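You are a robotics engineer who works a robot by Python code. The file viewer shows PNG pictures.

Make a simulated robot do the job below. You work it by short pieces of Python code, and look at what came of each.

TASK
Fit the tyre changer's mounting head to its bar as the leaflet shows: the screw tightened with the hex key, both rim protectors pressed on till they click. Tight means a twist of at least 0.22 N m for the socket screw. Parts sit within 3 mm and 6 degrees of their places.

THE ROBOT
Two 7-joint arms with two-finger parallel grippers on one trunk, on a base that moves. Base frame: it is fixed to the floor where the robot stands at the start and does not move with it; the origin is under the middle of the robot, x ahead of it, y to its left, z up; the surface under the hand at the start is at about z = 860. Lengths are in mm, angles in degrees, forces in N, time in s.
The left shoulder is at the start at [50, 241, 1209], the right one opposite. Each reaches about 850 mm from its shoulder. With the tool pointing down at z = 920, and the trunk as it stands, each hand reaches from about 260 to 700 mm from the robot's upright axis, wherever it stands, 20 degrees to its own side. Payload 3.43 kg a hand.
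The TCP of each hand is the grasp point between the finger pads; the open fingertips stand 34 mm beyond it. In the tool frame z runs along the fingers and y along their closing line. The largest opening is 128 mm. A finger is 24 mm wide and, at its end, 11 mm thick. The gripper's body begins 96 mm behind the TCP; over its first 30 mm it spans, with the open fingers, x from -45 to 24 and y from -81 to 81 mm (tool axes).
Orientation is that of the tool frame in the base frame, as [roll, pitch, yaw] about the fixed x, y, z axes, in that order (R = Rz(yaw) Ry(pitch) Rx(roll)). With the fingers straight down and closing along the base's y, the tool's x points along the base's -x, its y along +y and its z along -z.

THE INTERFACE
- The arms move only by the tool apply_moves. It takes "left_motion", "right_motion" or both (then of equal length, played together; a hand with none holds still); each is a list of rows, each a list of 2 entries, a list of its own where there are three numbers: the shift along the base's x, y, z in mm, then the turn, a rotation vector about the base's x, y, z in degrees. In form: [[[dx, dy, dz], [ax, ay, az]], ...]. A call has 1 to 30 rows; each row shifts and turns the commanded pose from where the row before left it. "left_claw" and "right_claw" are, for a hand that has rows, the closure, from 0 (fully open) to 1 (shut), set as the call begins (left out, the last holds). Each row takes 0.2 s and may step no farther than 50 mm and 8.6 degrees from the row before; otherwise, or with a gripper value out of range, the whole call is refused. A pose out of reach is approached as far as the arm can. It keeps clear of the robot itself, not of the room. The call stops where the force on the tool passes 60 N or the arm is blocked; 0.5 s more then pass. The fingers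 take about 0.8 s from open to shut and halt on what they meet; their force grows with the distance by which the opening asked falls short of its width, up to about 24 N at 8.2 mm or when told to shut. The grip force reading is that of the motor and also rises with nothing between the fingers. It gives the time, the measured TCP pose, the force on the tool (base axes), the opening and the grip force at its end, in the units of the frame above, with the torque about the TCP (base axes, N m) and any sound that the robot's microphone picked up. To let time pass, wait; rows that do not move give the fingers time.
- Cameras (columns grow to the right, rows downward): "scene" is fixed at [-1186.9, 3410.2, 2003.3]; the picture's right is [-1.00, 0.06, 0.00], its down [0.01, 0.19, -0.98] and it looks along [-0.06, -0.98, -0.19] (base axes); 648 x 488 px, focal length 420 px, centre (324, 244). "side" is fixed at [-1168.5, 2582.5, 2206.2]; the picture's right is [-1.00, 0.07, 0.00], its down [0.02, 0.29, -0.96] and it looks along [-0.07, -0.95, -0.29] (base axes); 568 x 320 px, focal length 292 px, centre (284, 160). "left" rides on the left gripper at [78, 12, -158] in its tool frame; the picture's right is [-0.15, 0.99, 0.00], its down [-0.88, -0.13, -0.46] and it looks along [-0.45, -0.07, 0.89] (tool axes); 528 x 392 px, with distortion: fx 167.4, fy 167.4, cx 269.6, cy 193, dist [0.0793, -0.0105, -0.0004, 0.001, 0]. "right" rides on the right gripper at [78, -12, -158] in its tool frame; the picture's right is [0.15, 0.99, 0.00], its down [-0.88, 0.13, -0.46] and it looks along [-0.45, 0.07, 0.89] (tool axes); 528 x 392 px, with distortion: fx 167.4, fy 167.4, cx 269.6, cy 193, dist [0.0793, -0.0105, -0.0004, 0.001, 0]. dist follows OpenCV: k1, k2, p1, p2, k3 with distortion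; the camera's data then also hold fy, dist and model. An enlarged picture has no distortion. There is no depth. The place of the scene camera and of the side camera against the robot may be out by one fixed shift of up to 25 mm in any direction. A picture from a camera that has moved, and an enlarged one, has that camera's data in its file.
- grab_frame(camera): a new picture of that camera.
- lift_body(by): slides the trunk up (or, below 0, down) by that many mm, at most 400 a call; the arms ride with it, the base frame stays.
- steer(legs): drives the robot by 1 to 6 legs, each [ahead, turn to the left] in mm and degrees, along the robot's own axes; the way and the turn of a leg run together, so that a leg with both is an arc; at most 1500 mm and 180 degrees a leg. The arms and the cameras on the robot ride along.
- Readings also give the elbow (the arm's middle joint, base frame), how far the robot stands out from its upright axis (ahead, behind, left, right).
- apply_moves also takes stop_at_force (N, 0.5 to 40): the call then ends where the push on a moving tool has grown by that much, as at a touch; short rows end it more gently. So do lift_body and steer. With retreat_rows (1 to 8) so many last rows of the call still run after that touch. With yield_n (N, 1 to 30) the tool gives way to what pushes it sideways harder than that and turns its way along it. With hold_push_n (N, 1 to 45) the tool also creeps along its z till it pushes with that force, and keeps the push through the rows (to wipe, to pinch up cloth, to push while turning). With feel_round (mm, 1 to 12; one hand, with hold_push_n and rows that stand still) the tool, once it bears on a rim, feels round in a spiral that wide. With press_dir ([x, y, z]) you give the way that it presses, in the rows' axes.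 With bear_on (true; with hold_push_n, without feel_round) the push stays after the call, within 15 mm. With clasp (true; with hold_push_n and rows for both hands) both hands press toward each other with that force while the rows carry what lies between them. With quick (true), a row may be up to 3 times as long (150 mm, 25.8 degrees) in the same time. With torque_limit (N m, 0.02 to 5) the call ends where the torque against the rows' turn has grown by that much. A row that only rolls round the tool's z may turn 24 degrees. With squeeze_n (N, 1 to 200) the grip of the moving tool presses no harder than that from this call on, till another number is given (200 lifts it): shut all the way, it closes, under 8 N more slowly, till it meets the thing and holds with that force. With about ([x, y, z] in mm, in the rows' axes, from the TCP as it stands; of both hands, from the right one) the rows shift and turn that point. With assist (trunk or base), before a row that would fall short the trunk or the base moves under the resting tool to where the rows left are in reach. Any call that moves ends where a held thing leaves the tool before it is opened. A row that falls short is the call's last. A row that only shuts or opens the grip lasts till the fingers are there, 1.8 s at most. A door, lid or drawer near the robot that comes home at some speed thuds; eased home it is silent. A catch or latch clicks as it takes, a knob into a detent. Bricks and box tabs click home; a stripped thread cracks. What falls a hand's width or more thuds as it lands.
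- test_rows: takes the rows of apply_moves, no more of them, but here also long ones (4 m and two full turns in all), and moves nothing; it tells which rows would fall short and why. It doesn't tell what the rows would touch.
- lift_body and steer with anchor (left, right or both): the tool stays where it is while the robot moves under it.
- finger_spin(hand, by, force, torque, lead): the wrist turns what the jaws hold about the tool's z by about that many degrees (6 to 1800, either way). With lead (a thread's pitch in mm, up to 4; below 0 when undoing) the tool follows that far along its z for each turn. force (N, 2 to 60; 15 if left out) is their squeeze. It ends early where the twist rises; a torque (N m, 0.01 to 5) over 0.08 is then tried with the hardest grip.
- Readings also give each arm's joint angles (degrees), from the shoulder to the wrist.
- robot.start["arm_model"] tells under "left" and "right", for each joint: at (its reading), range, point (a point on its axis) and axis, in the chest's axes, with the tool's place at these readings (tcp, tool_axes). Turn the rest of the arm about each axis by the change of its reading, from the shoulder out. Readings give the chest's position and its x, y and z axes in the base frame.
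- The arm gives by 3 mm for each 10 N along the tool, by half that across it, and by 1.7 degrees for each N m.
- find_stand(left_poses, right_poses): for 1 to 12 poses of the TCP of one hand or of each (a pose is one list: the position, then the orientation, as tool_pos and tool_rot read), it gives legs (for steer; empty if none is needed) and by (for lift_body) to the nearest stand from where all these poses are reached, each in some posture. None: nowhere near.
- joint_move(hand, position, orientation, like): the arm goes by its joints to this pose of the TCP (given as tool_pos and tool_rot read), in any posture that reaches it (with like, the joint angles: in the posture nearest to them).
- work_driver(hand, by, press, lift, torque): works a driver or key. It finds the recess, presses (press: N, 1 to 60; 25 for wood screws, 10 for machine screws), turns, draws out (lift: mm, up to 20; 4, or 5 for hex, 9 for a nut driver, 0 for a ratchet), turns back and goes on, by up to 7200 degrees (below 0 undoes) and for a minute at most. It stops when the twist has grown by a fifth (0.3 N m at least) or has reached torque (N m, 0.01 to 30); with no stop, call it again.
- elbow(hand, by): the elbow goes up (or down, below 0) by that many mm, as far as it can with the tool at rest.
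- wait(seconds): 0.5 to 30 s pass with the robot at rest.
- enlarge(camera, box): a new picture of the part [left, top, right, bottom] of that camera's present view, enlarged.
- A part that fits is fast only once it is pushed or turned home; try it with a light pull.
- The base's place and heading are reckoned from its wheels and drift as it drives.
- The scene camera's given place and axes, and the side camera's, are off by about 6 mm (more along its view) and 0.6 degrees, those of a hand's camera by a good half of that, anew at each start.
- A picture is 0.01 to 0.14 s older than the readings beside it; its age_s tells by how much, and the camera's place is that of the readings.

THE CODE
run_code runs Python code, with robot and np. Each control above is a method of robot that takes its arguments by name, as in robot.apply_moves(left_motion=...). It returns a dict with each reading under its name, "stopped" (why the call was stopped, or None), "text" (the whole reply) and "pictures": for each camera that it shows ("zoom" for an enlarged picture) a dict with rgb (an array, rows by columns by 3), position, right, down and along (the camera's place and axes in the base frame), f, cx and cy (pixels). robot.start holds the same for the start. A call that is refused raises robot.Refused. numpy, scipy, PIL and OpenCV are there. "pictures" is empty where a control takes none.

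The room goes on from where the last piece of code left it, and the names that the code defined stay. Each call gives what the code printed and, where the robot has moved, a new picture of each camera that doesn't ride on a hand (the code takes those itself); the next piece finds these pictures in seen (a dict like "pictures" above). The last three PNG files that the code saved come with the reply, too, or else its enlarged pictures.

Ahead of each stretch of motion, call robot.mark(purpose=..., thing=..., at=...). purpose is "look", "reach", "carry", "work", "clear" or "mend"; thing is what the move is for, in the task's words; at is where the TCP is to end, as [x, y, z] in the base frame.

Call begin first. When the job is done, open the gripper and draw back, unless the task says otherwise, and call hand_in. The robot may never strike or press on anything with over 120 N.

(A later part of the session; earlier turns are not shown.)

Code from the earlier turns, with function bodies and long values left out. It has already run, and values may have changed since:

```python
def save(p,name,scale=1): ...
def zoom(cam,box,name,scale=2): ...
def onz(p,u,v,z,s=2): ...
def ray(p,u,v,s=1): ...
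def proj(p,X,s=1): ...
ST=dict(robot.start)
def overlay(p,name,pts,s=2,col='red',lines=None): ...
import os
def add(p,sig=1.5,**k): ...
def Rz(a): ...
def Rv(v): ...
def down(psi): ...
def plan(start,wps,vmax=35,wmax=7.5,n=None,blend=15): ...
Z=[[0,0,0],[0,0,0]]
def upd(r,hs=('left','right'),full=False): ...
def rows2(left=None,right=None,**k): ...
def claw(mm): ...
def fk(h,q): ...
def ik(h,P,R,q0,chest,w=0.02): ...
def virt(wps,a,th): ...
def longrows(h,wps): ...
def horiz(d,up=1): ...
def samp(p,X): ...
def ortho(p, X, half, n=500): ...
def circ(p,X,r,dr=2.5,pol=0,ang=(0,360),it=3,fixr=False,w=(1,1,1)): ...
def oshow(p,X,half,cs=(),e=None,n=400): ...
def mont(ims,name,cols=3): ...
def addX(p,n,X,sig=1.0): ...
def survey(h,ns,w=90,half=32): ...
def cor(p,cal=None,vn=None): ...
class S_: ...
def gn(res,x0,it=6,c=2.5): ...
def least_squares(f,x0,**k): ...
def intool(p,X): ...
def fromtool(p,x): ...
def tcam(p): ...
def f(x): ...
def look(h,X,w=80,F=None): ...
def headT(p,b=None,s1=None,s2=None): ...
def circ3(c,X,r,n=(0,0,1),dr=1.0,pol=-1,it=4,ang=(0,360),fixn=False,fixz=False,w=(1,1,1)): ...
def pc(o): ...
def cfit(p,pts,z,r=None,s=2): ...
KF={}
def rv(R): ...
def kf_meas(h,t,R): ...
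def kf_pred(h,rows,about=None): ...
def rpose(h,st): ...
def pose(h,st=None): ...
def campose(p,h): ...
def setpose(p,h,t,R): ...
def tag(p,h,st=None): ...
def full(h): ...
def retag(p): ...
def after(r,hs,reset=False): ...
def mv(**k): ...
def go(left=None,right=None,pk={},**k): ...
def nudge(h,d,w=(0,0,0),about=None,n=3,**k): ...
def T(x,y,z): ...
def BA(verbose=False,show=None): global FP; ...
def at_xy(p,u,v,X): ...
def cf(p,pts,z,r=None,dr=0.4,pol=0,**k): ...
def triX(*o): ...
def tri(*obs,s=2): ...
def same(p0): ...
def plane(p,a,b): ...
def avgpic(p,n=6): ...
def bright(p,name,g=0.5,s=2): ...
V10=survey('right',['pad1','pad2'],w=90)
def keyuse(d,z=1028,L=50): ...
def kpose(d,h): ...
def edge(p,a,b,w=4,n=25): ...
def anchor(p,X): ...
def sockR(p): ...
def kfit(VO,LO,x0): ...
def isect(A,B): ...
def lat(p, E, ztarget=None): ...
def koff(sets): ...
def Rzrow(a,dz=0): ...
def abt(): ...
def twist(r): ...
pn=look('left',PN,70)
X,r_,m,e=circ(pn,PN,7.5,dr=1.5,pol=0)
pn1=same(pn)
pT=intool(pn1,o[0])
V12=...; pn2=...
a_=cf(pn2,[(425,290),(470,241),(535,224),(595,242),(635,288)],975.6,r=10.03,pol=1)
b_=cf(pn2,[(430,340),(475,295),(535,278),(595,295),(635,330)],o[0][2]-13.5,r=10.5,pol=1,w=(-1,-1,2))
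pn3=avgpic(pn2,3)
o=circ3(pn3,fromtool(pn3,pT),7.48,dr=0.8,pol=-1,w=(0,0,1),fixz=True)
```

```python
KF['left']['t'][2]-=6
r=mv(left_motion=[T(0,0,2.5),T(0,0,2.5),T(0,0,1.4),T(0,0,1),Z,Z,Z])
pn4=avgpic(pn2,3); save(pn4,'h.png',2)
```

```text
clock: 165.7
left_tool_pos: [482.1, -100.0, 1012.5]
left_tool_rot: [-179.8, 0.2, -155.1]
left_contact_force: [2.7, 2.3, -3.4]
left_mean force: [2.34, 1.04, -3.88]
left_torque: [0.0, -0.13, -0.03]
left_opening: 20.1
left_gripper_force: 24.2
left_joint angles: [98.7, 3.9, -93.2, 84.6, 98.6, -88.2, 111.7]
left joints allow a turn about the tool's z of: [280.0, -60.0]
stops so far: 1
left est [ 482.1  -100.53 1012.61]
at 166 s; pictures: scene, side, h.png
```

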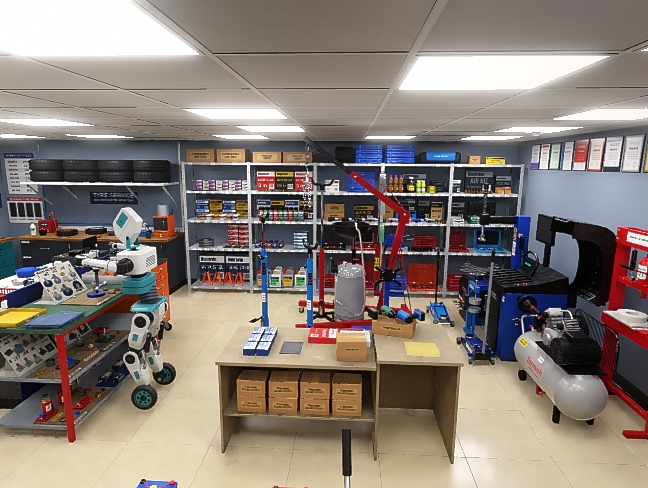

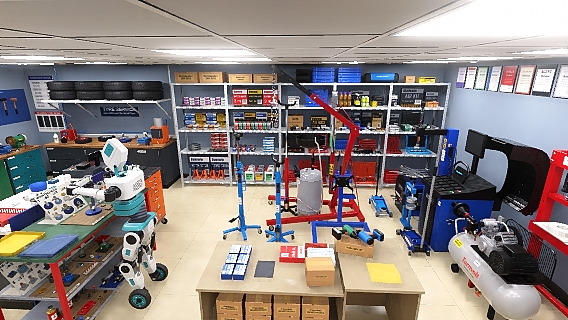

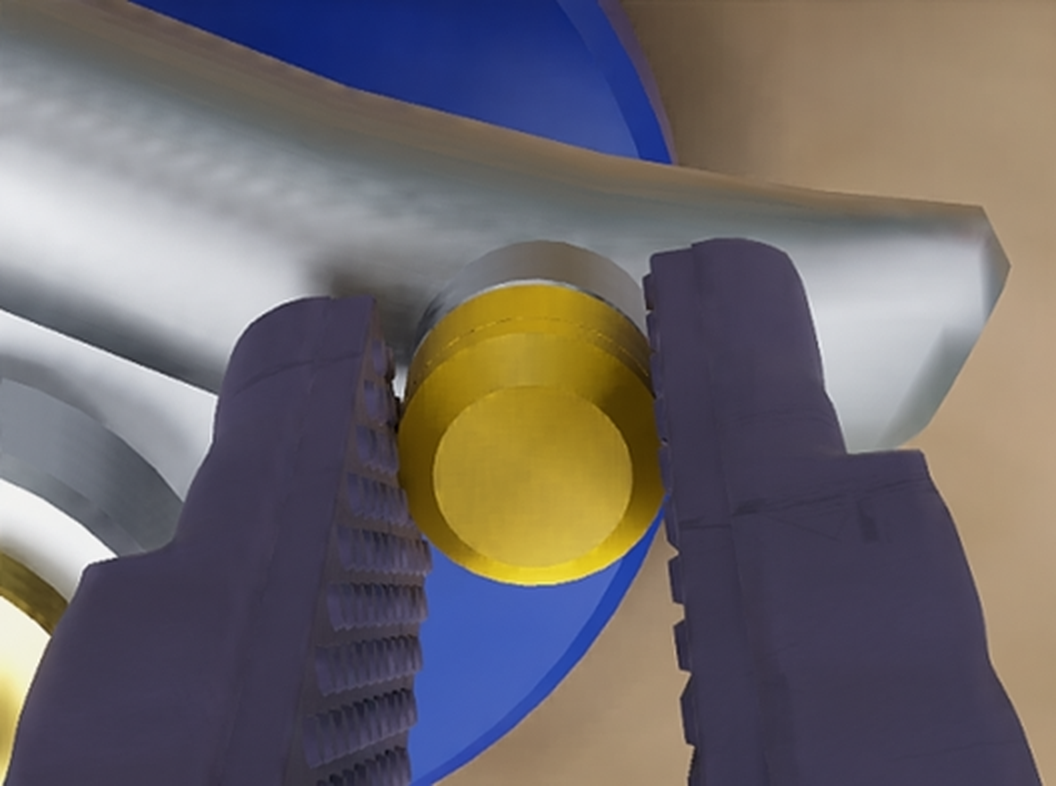

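```python
PF=np.array([672.0,-85.0,886.1]); Rf=down(15.5)@Rv([0,-9,0]); Pg=np.array([PF[0],PF[1],875.6])-Rf@[0,0,33.8]+Rz(15.5)@[0.6,0,0]; print(Pg)
t,R=pose('left')
wl=[(t+[0,0,32],R),((483,20,1045),down(10)),((483,95,1035),down(0))]
wr=[((470,-285,1045),down(15.5)@Rv([0,-2,0])),((610,-200,1040),down(15.5)@Rv([0,-7,0])),(Pg+[-8,-8,80],Rf),(Pg+[0,0,20],Rf)]
a=rows2(left=wl,right=wr,vmax=30,blend=10); n=len(a['right_motion'])
l=plan(pose('left'),wl,vmax=30,blend=9); a['left_motion']=l+[Z]*(n-len(l)); print(n,len(l))
tr=robot.test_rows(right_motion=a['right_motion']+[T(0,0,-20)],left_motion=a['left_motion']+[Z])['text']; print(tr)
if tr.startswith('every'):
    robot.mark(purpose='clear',thing='rim protector',at=[483,95,1035])
    r=mv(left_motion=[Z],left_claw=claw(30))
    robot.mark(purpose='reach',thing='rim protector',at=Pg.round(1).tolist())
    r=mv(**a)
    pf=look('right',PF,70); X,r_,m,e=circ(pf,PF,7.5,dr=2,pol=-1,w=(0,0,1)); print(X,r_,m,intool(pf,X)); save(pf,'h.png',2)
    pl=look('left',[480,-135,980],200); save(pl,'hl.png',2)
```

```text
[667.48299678 -86.25267586 908.98386591]
16 10
every row is in reach
clock: 166.9
left_tool_pos: [482.1, -100.0, 1012.6]
left_tool_rot: [-179.6, 0.0, -155.1]
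left_contact_force: [0.7, 0.2, -1.1]
left_mean force: [0.08, 0.43, 0.01]
left_torque: [0.04, -0.02, -0.01]
left_opening: 30.3
left_gripper_force: 0.0
left_joint angles: [98.6, 4.0, -93.1, 84.6, 98.6, -88.1, 111.5]
left joints allow a turn about the tool's z of: [280.0, -60.0]
stops so far: 1
left est [ 482.39 -100.51 1012.44]
clock: 170.5
left_tool_pos: [479.4, 94.4, 1035.4]
left_tool_rot: [179.6, -0.1, -179.7]
left_contact_force: [0.2, 0.4, 0.6]
left_torque: [0.01, 0.0, 0.03]
left_opening: 30.3
left_gripper_force: 0.2
left_joint angles: [99.2, 39.3, -89.1, 111.9, 99.2, -93.9, 79.6]
right_tool_pos: [668.2, -87.7, 927.2]
right_tool_rot: [-179.9, 8.9, -164.7]
right_contact_force: [0.0, 0.6, 0.0]
right_torque: [0.01, -0.02, 0.03]
right_opening: 35.9
right_gripper_force: 0.0
right_joint angles: [79.7, 1.9, -78.2, 49.2, 71.0, -83.8, 24.4]
left joints allow a turn about the tool's z of: [250.0, -90.0]
right joints allow a turn about the tool's z of: [150.0, -190.0]
stops so far: 1
left est [ 481.44   94.74 1035.17]
right est [667.9  -87.09 927.95]
[672.27210039 -84.26566731 886.1       ] 7.4928135084545096 0.020344974677405148 [ 1.8414899   1.1060326  41.75632975]
at 171 s; pictures: scene, side, h.png, hl.png
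```

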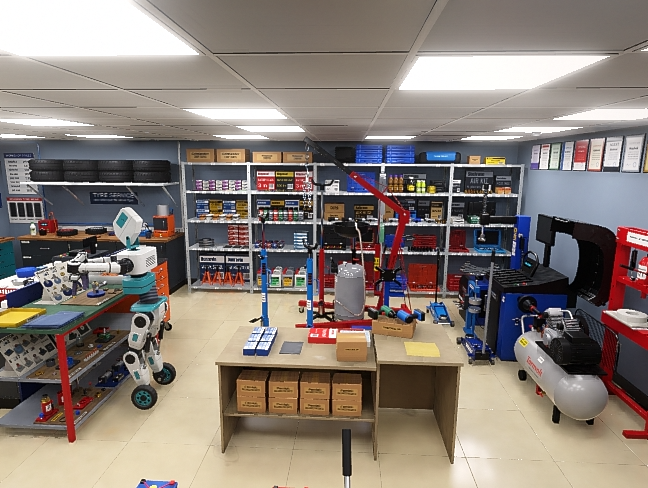

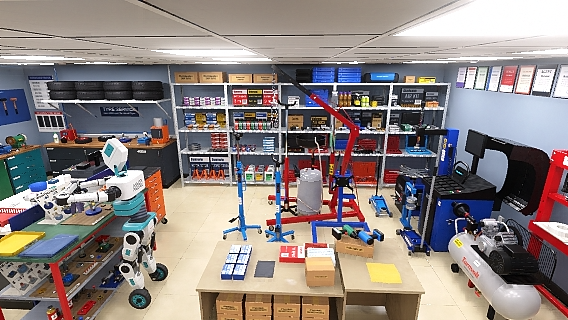

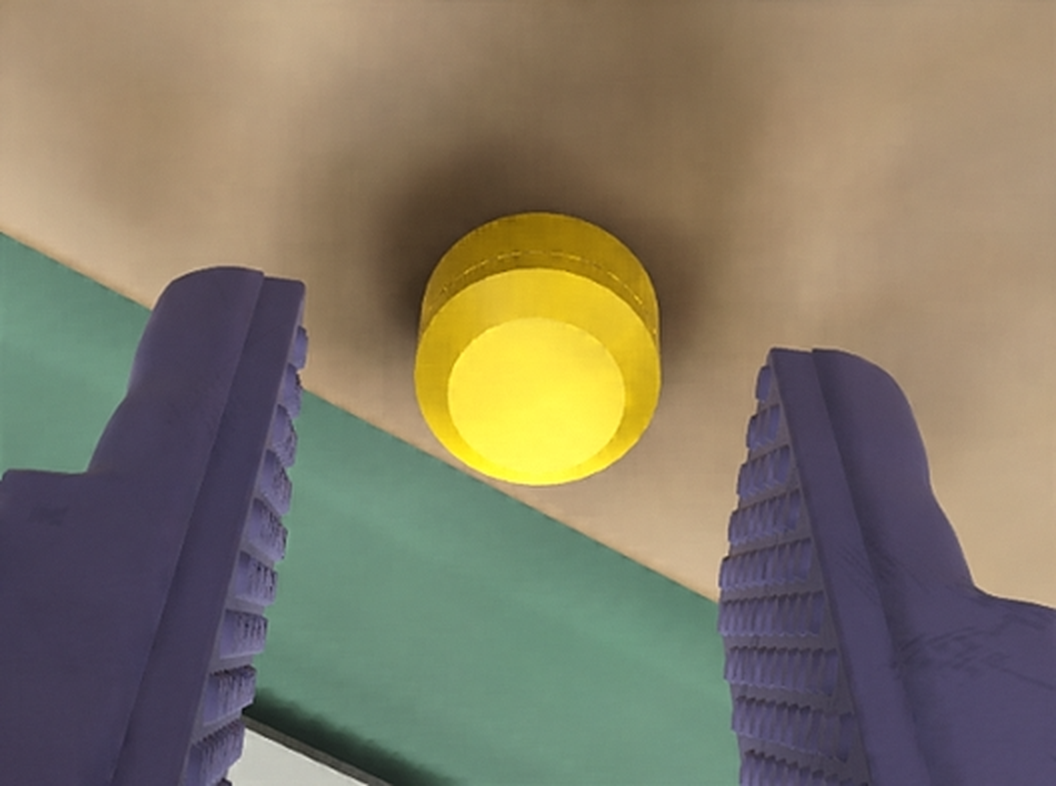

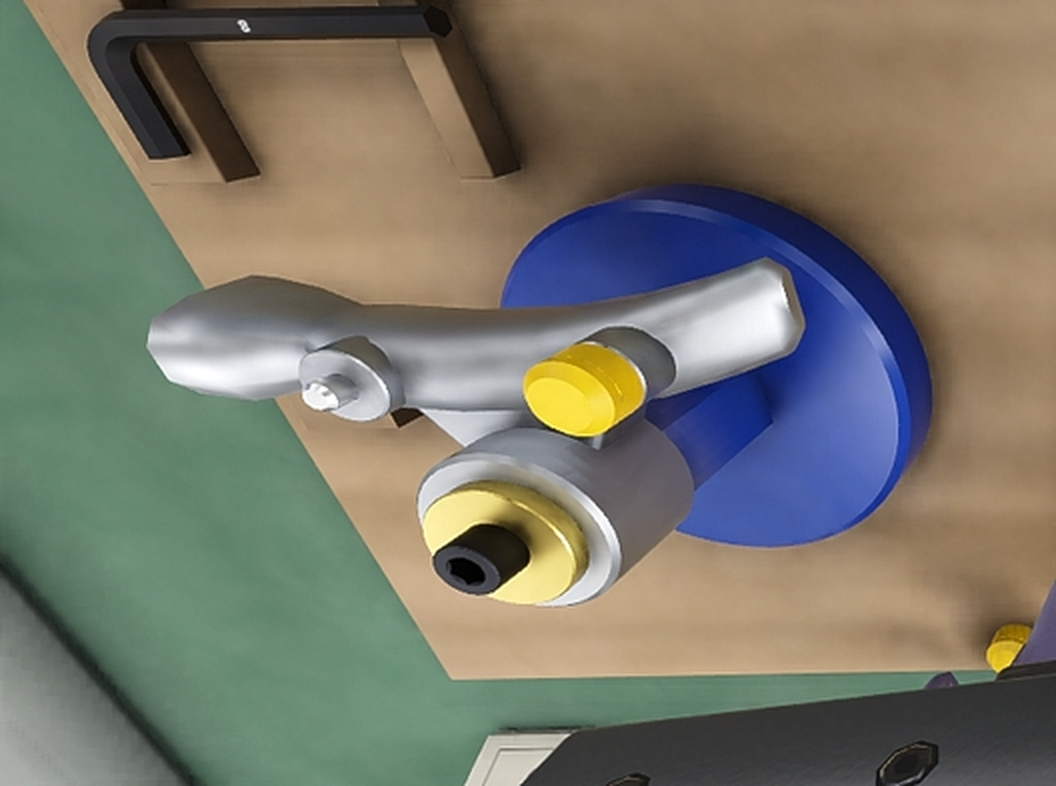

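```python
r=go(right=[(Pg+X-PF,Rf)],pk=dict(vmax=10))
pf=look('right',X,70); X,r_,m,e=circ(pf,X,7.5,dr=2,pol=-1,w=(0,0,1)); xt=intool(pf,X); print(X,r_,m,xt)
if m<0.08 and np.hypot(xt[0]+1,xt[1])<2.5:
    r=mv(right_motion=[Z],right_claw=1.0)
    pf1=same(pf); o=circ3(pf1,fromtool(pf1,[xt[0],0,xt[2]]),7.48,dr=1.0,pol=-1,w=(0,0,1),fixz=True); pc(o); fT=intool(pf1,o[0]); print(fT); save(pf1,'h0.png',2)
    if 17<ST['right_opening']<23:
        PAD=np.array([474.9,-166.9,975.6]); Rp=down(55)@Rv([0,-9,0]); Pt=PAD+[0,0,14+13.5]-Rp@fT; t,R=pose('right')
        a=rows2(right=[(t+[-3,-2,55],R),(t+[-50,-25,135],R),(Pt+[35,5,22],down(50)@Rv([0,-9,0])),(Pt,Rp)],vmax=30,blend=10)
        tr=robot.test_rows(**a)['text']; print(tr)
        if tr.startswith('every'):
            robot.mark(purpose='carry',thing='rim protector',at=(Pt-[0,0,14]).round(1).tolist())
            r=mv(**a)
            pf2=avgpic(look('right',PAD+[0,0,12],80),3); save(pf2,'h.png',2)
            o=circ3(pf2,fromtool(pf2,fT),7.48,dr=0.8,pol=-1,w=(0,0,1),fixz=True); pc(o); print(intool(pf2,o[0]))
            pl=avgpic(look('left',PAD+[0,0,12],90),3); save(pl,'hl.png',2)
```

```text
clock: 171.7
right_tool_pos: [666.8, -84.7, 908.3]
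right_tool_rot: [-179.9, 8.9, -164.6]
right_contact_force: [0.5, -0.5, 0.2]
right_torque: [0.02, 0.0, -0.01]
right_opening: 35.9
right_gripper_force: 0.1
right_joint angles: [78.9, 1.3, -80.6, 48.1, 72.0, -81.3, 24.6]
right joints allow a turn about the tool's z of: [150.0, -190.0]
stops so far: 1
right est [667.49 -85.29 908.79]
[672.34081008 -85.11054276 886.1       ] 7.901302920983684 0.17804826698895493 [-0.92356287 -2.03201686 23.46848809]
at 172 s; pictures: scene, side, 570_zoom.png
```

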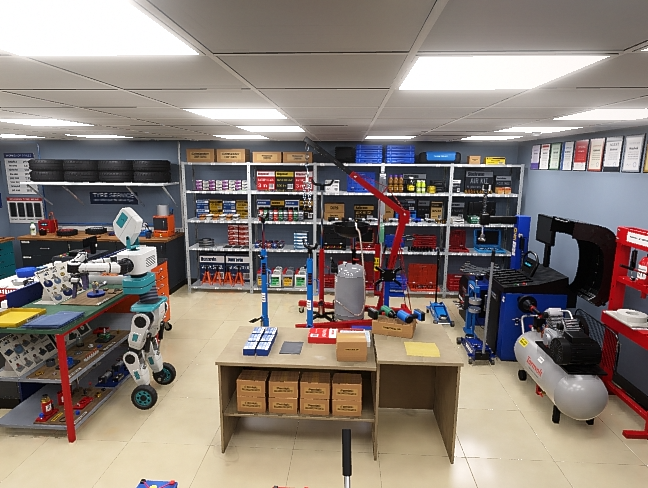

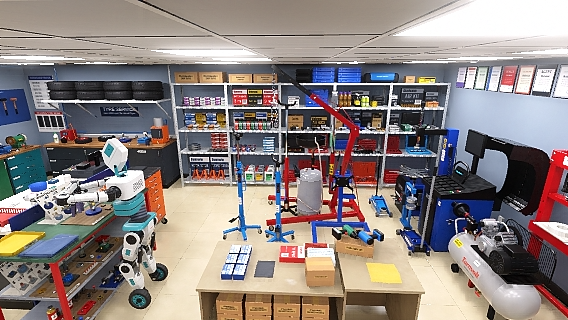

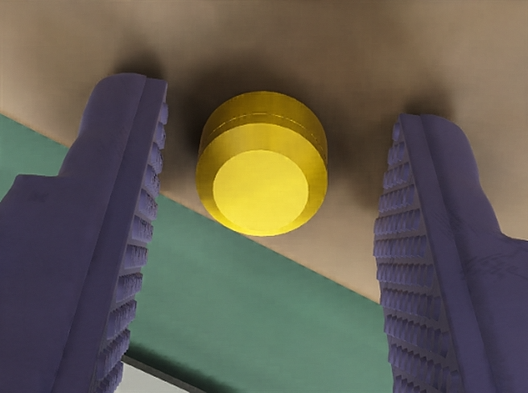

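```python
C,r0,_=cfit(pf,[(426,380),(520,301),(617,380),(520,464)],886.1); X,r_,m,e=circ(pf,C,r0,dr=0.5,pol=0); xt=intool(pf,X); print(X,r_,m,xt)
d=pose('right')[1]@[0,xt[1],0]
r=mv(right_motion=[T(d[0],d[1],0),Z,Z,Z],right_claw=1.0)
pf1=same(pf); o=circ3(pf1,fromtool(pf1,[xt[0],0,xt[2]]),7.48,dr=1.0,pol=0,fixz=True); pc(o); fT=intool(pf1,o[0]); print(fT); save(pf1,'h0.png',2)
if 17<ST['right_opening']<23:
    PAD=np.array([474.9,-166.9,975.6]); Rp=down(55)@Rv([0,-9,0]); Pt=PAD+[0,0,14+13.5]-Rp@fT; t,R=pose('right')
    a=rows2(right=[(t+[-3,-2,55],R),(t+[-50,-25,135],R),(Pt+[35,5,22],down(50)@Rv([0,-9,0])),(Pt,Rp)],vmax=30,blend=10)
    tr=robot.test_rows(**a)['text']; print(tr)
    if tr.startswith('every'):
        robot.mark(purpose='carry',thing='rim protector',at=(Pt-[0,0,14]).round(1).tolist())
        r=mv(**a)
        pf2=avgpic(look('right',PAD+[0,0,12],80),3); save(pf2,'h.png',2)
        o=circ3(pf2,fromtool(pf2,fT),7.48,dr=0.8,pol=-1,w=(0,0,1),fixz=True); pc(o); print(intool(pf2,o[0]))
        pl=avgpic(look('left',PAD+[0,0,12],90),3); save(pl,'hl.png',2)
```

```text
[671.80375877 -85.31703581 886.1       ] 7.466001282025328 0.020062765765631596 [-0.35785627 -2.08784988 23.37948125]
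clock: 172.6
right_tool_pos: [668.2, -87.1, 908.1]
right_tool_rot: [-179.9, 8.9, -164.6]
right_contact_force: [0.1, -0.4, 0.8]
right_mean force: [0.45, 0.19, 0.33]
right_torque: [-0.03, -0.01, -0.02]
right_opening: 20.0
right_gripper_force: 24.1
right_joint angles: [78.9, 1.5, -80.5, 47.9, 72.0, -81.3, 24.1]
right joints allow a turn about the tool's z of: [150.0, -190.0]
stops so far: 1
right est [668.   -86.5  908.94]
[671.83 -85.38 886.04] tilt [-7.81 -2.82] r 7.49 m 0.078
[-0.29664155  0.11706747 23.36965649]
every row is in reach
clock: 175.9
right_tool_pos: [473.1, -171.9, 1026.4]
right_tool_rot: [179.8, 8.9, -125.0]
right_contact_force: [-1.1, 0.1, -0.1]
right_torque: [-0.01, 0.01, -0.02]
right_opening: 20.0
right_gripper_force: 24.3
right_joint angles: [81.8, 39.0, -70.1, 111.7, 88.1, -97.3, 9.9]
right joints allow a turn about the tool's z of: [160.0, -180.0]
stops so far: 1
right est [ 472.93 -171.1  1026.28]
[ 474.62 -168.34 1003.66] tilt [ 0.01 -0.19] r 7.47 m 0.014
[ 0.17727037 -0.1470587  23.29490667]
at 176 s; pictures: scene, side, h0.png, h.png, hl.png
```

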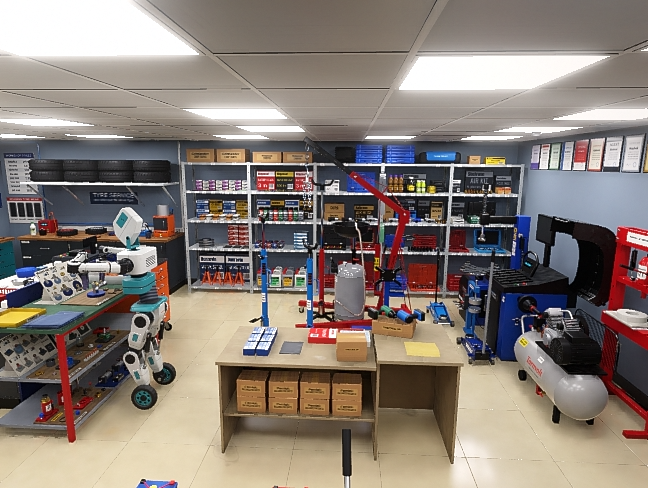

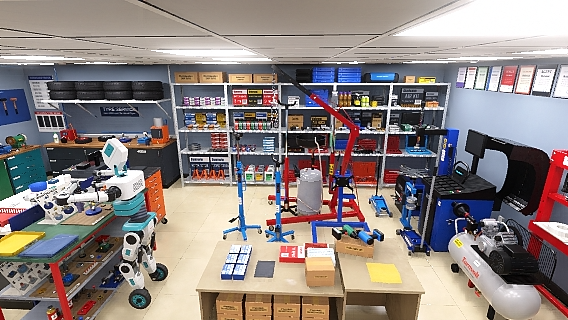

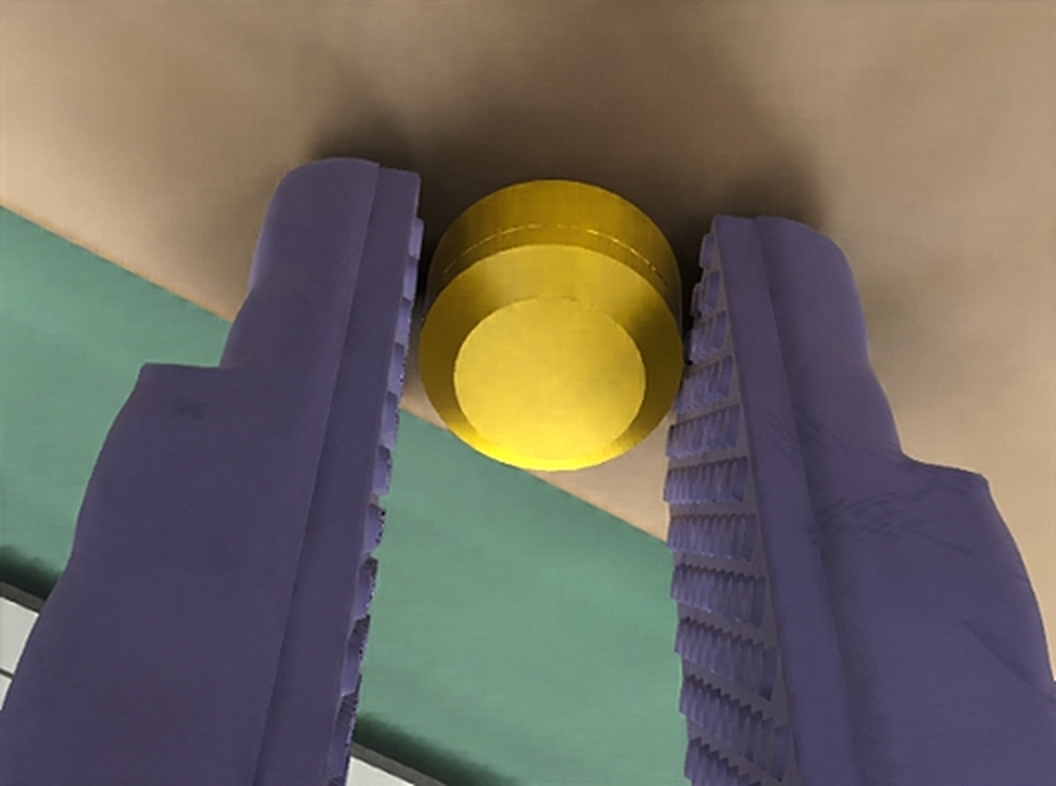

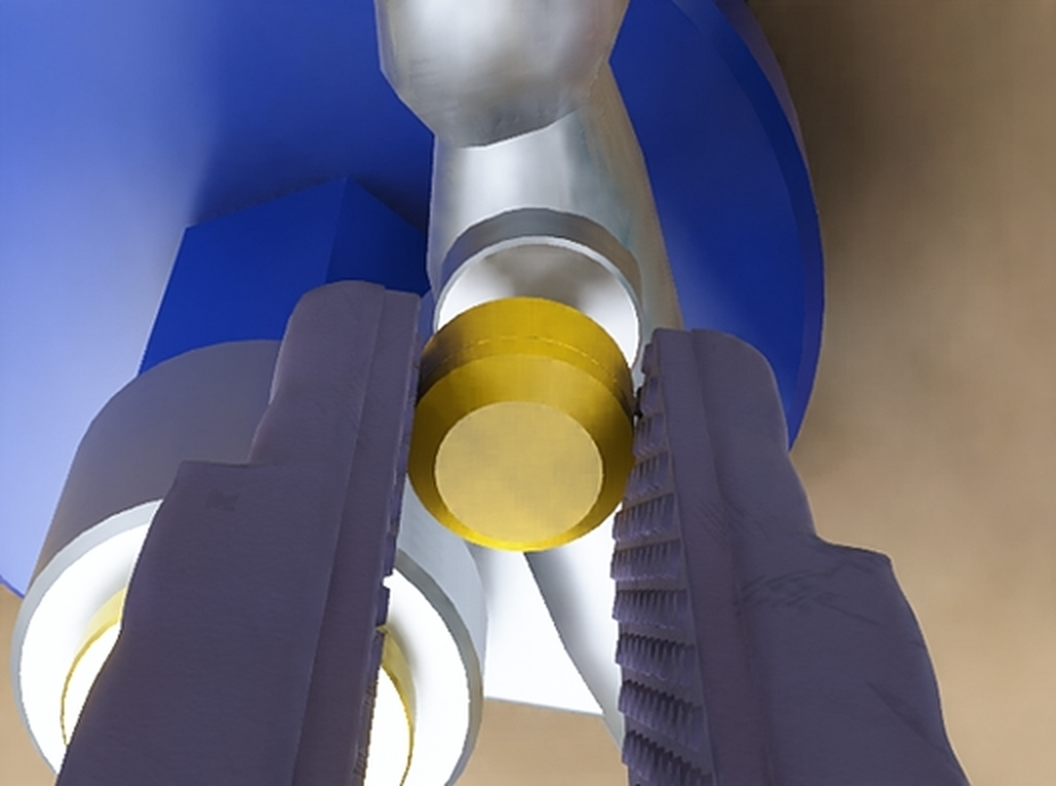

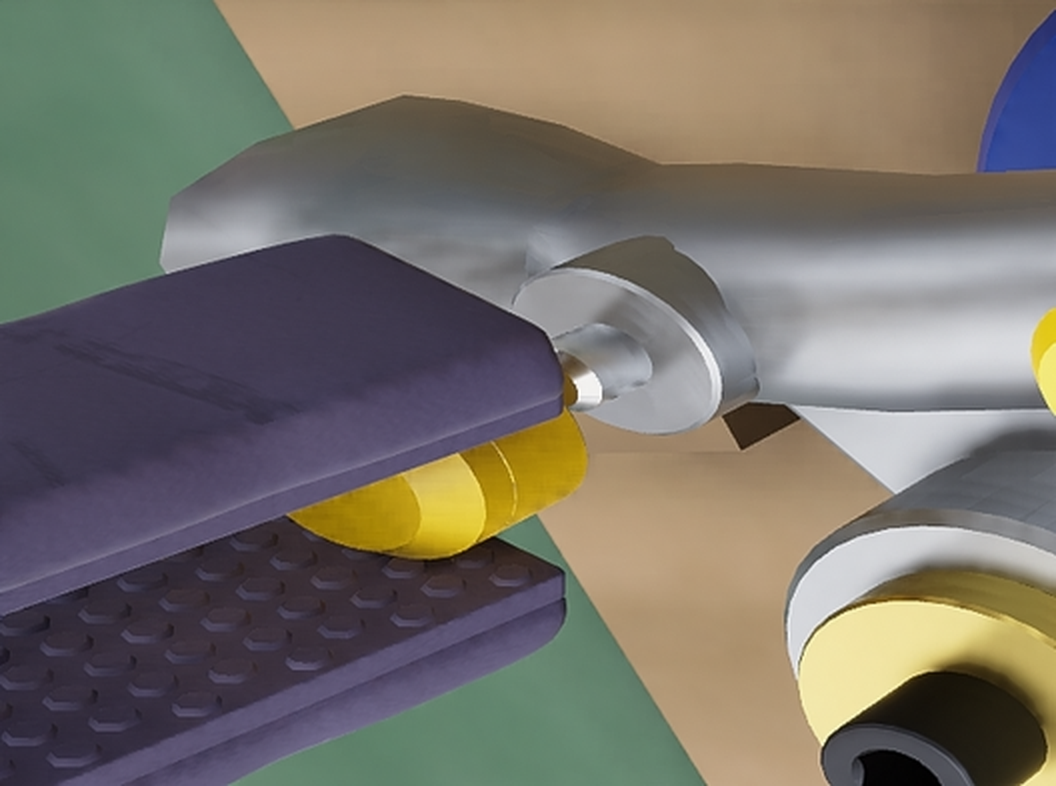

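```python
zb=o[0][2]-13.5
a_=cf(pf2,[(440,325),(450,292),(485,258),(540,245),(600,265),(630,305),(636,340)],975.6,r=10.03,pol=0,dr=0.3)
b_=cf(pf2,[(430,342),(470,309),(525,297),(580,309),(622,350)],zb,r=10.5,pol=1,w=(-1,-1,2))
al=cf(pl,[(520,295),(565,271),(640,295),(700,350),(712,395),(690,428),(650,431),(600,417)],975.6,r=10.1,pol=0,dr=0.3)
bl=cf(pl,[(570,415),(583,440),(586,465),(578,487)],zb,r=10.5,pol=1,w=(-1,-1,2))
tl=cf(pl,[(402,478),(417,505),(415,535),(385,551),(345,546),(300,523)],o[0][2],r=7.48,pol=0,dr=0.3)
A_=triX((pf2,a_),(pl,al)); B_=triX((pf2,b_),(pl,bl)); C_=triX((pf2,o[0]),(pl,tl)); print(A_,B_,C_); print(a_-b_,A_[0]-B_[0],A_[0]-C_[0])
```

```text
[ 474.16 -166.53  975.6 ] 10.03 0.017
   [ 474.63 -168.28  990.16] 10.5 0.021
   [ 475.33 -169.24  975.6 ] 10.1 0.035
   [ 475.76 -169.82  990.16] 10.5 0.01
   [ 475.88 -170.02 1003.66] 7.48 0.032
(array([ 474.31, -167.16,  977.08]), [0.52, 0.52]) (array([ 474.95, -168.58,  990.92]), [0.52, 0.52]) (array([ 474.98, -168.64, 1004.42]), [0.57, 0.57])
[ -0.46677574   1.74923955 -14.56363902] [ -0.64   1.42 -13.84] [ -0.67   1.48 -27.34]
at 176 s; pictures: none, as the robot has not moved
```

```python
robot.mark(purpose='work',thing='rim protector',at=(pose('right')[0]+[-0.6,1.5,-14]).round(1).tolist())
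r=mv(right_motion=[T(-0.35,0.9,-1.5),T(-0.25,0.65,-2),T(0,0,-2.5),T(0,0,-2)]+[T(0,0,-1.5)]*8+[Z,Z],stop_at_force=20)
pf3=avgpic(pf2,3); save(pf3,'h.png',2)
o=circ3(pf3,fromtool(pf3,fT),7.48,dr=0.8,pol=-1,w=(0,0,1),fixz=True); pc(o); print(intool(pf3,o[0]))
pl=avgpic(pl,3); save(pl,'hl.png',2)
```

```text
clock: 178.8
right_tool_pos: [472.0, -170.3, 1014.0]
right_tool_rot: [-179.9, 8.9, -125.1]
right_contact_force: [-1.2, -3.4, 13.4]
right_mean force: [-1.4, -3.55, 14.31]
right_torque: [-0.05, 0.01, -0.04]
right_opening: 20.0
right_gripper_force: 23.8
right_joint angles: [80.2, 39.2, -70.9, 112.5, 86.0, -95.9, 10.1]
right joints allow a turn about the tool's z of: [160.0, -180.0]
heard: snap
stops so far: 1
!! off the commanded pose [ 0.  -0.8  7.3]
right est [ 472.  -170.3 1014. ]
[ 474.53 -166.69  990.86] tilt [-0.07 -0.09] r 7.48 m 0.012
[ 0.09650482 -0.14521599 23.30849349]
at 179 s; pictures: scene, side, h.png, hl.png
```

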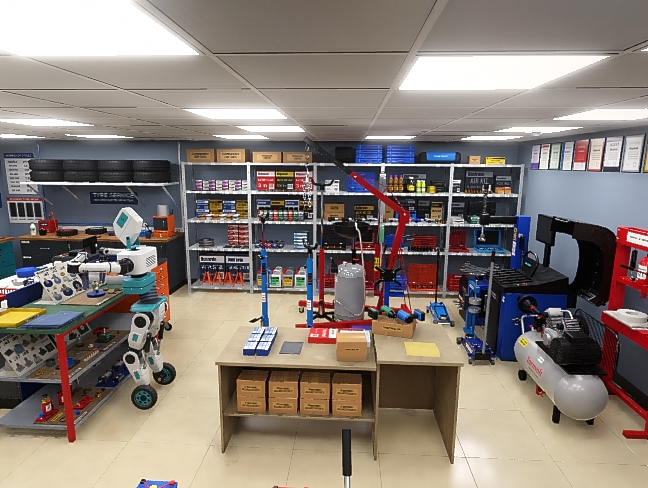

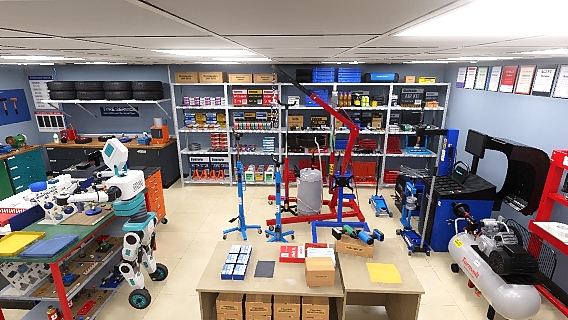

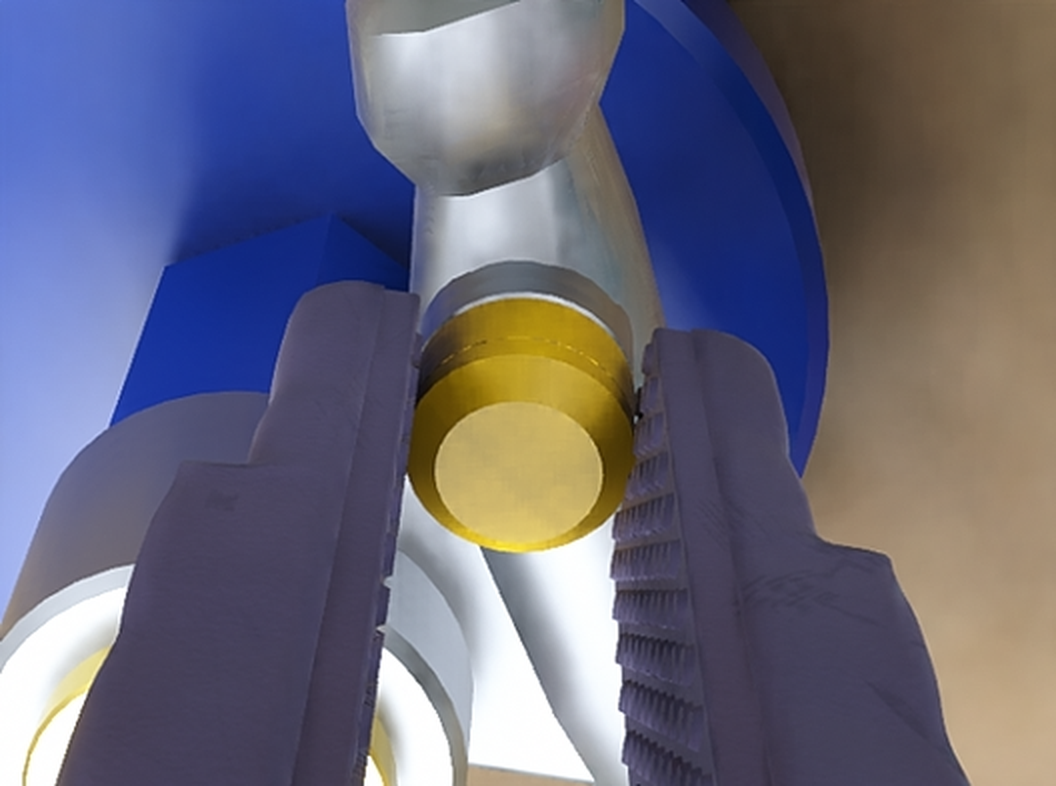

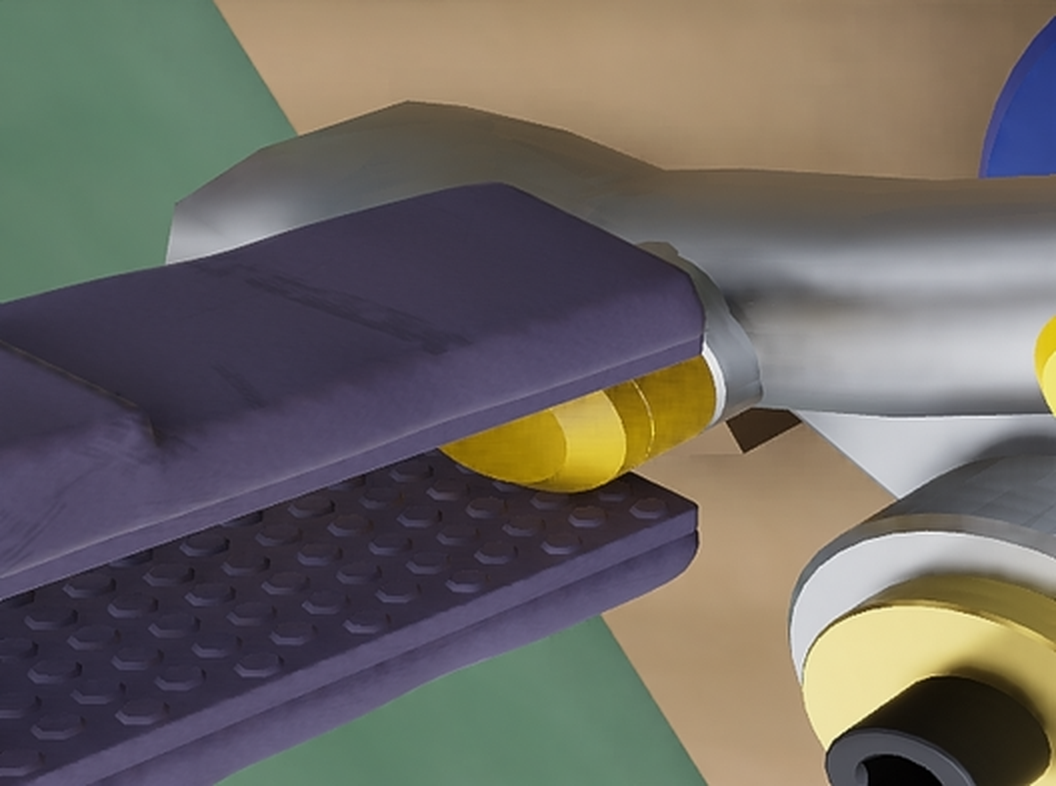

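```python
KF['right']['t'][2]-=6
r=mv(right_motion=[T(0,0,2.5),T(0,0,2.5),T(0,0,1.4),T(0,0,1),Z,Z,Z])
pl=avgpic(pl,2); save(pl,'hl.png',2)
if r['right_mean force'][2]<-1.5:
    robot.mark(purpose='clear',thing='rim protector',at=[455,-240,1130])
    r=mv(right_motion=[Z],right_claw=claw(28))
    t,R=pose('right')
    r=go(right=[(t+[0,-2,45],R)],pk=dict(vmax=22))
    r=go(right=[((455,-240,1130),down(45))],left=[((470,125,1110),down(0))],right_claw=0,left_claw=0)
    save(avgpic(look('right',[490,-150,950],170),2),'h.png',2); save(avgpic(look('left',[470,-160,950],200),2),'hl.png',2)
    z=zoom('scene',[62,268,122,311],'z1.png')
```

```text
clock: 180.3
right_tool_pos: [472.2, -170.2, 1014.0]
right_tool_rot: [179.8, 8.7, -125.2]
right_contact_force: [-0.6, -2.9, -2.0]
right_mean force: [-0.49, -2.3, -2.33]
right_torque: [-0.1, -0.08, -0.01]
right_opening: 19.9
right_gripper_force: 24.6
right_joint angles: [80.3, 39.0, -70.9, 112.4, 86.3, -96.2, 10.2]
right joints allow a turn about the tool's z of: [160.0, -180.0]
stops so far: 1
right est [ 472.27 -169.71 1014.85]
clock: 181.4
right_tool_pos: [471.5, -169.5, 1014.1]
right_tool_rot: [179.7, 9.1, -125.1]
right_contact_force: [0.0, 0.6, 0.2]
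right_mean force: [-0.13, -0.74, -1.11]
right_torque: [-0.01, -0.02, 0.03]
right_opening: 28.0
right_gripper_force: 0.0
right_joint angles: [80.1, 39.3, -70.6, 112.4, 86.4, -95.8, 10.0]
right joints allow a turn about the tool's z of: [160.0, -180.0]
stops so far: 1
right est [ 472.27 -169.71 1014.85]
clock: 182.8
right_tool_pos: [471.3, -172.4, 1058.0]
right_tool_rot: [179.7, 9.1, -125.1]
right_contact_force: [0.5, -0.7, -0.2]
right_torque: [-0.01, 0.0, -0.02]
right_opening: 28.0
right_gripper_force: 0.0
right_joint angles: [84.5, 38.5, -67.4, 111.1, 91.4, -100.3, 10.5]
right joints allow a turn about the tool's z of: [160.0, -180.0]
stops so far: 1
right est [ 472.   -171.91 1059.34]
clock: 184.3
left_tool_pos: [469.6, 126.7, 1110.0]
left_tool_rot: [-179.9, 0.1, 179.9]
left_contact_force: [0.3, 0.1, -0.1]
left_torque: [0.01, 0.0, -0.03]
left_opening: 127.7
left_gripper_force: 0.0
left_joint angles: [107.5, 44.2, -84.7, 111.9, 108.5, -101.1, 76.4]
right_tool_pos: [452.7, -240.0, 1129.4]
right_tool_rot: [-180.0, -0.1, -134.7]
right_contact_force: [0.4, 1.0, 0.5]
right_torque: [-0.02, 0.04, 0.02]
right_opening: 127.7
right_gripper_force: 0.0
right_joint angles: [106.7, 44.2, -81.7, 105.3, 107.5, -105.8, 12.8]
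left joints allow a turn about the tool's z of: [250.0, -100.0]
right joints allow a turn about the tool's z of: [160.0, -180.0]
stops so far: 1
left est [ 469.89  125.47 1110.  ]
right est [ 454.3  -240.   1129.82]
10.80 times; it has an f, cx and cy of its own
at 184 s; pictures: scene, side, h.png, hl.png, z1.png
```

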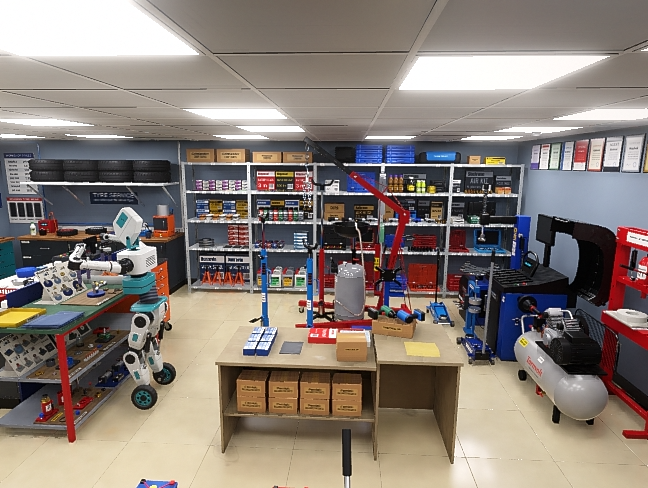

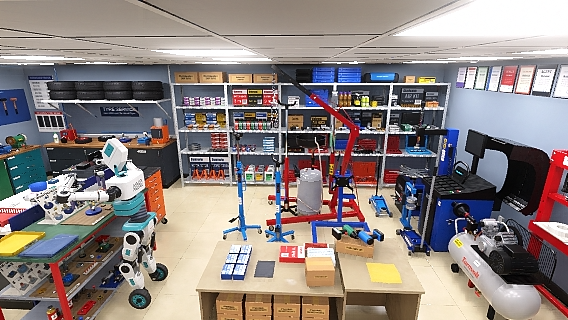

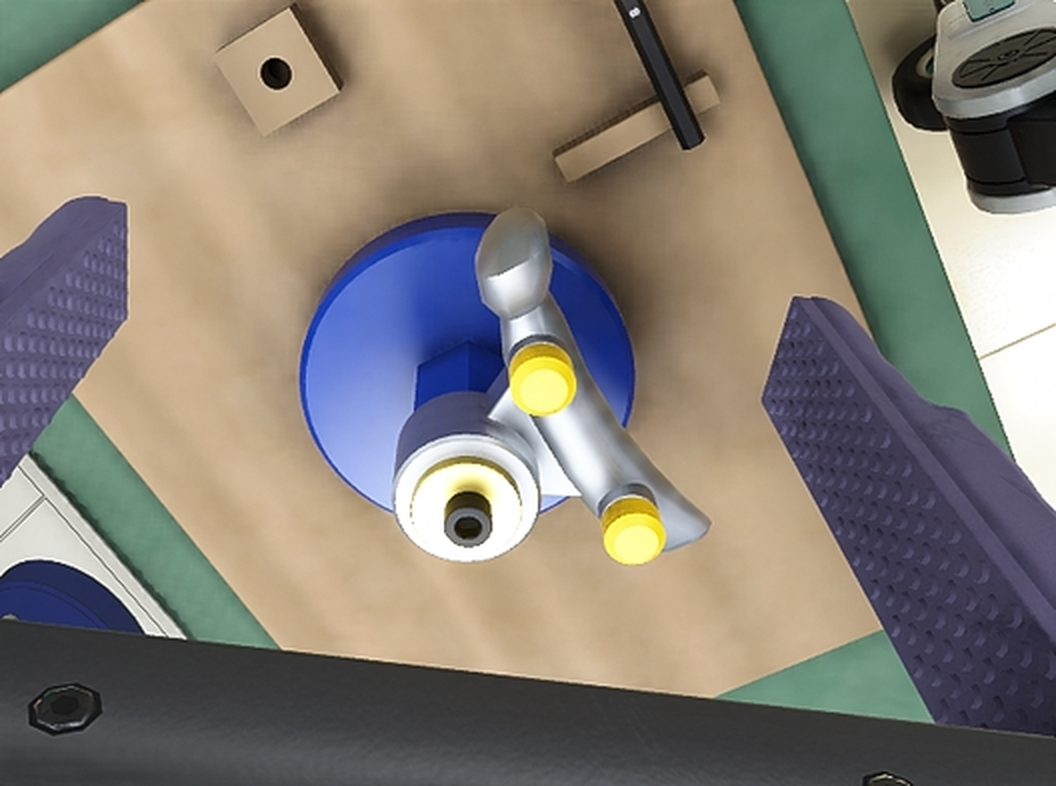

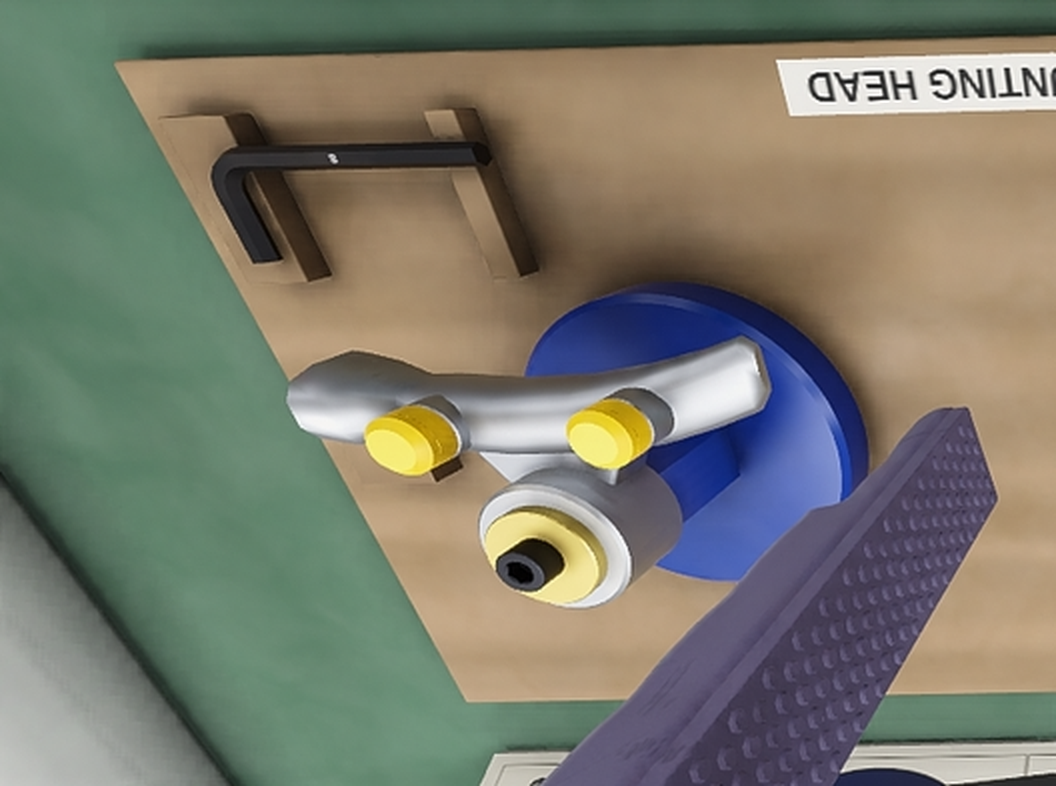

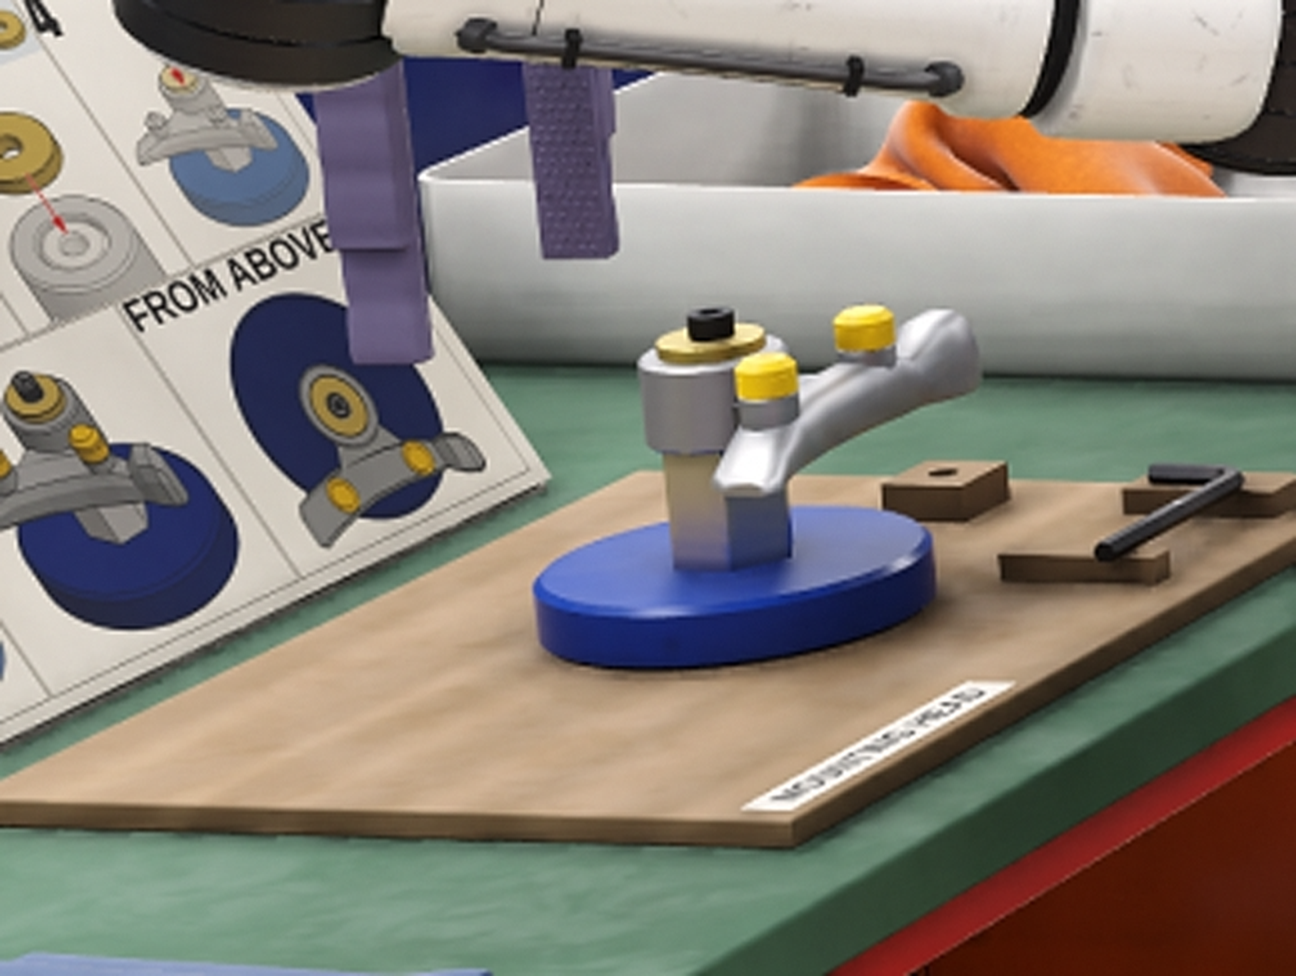

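Request:
hand_in()

```text
Handed in.
```

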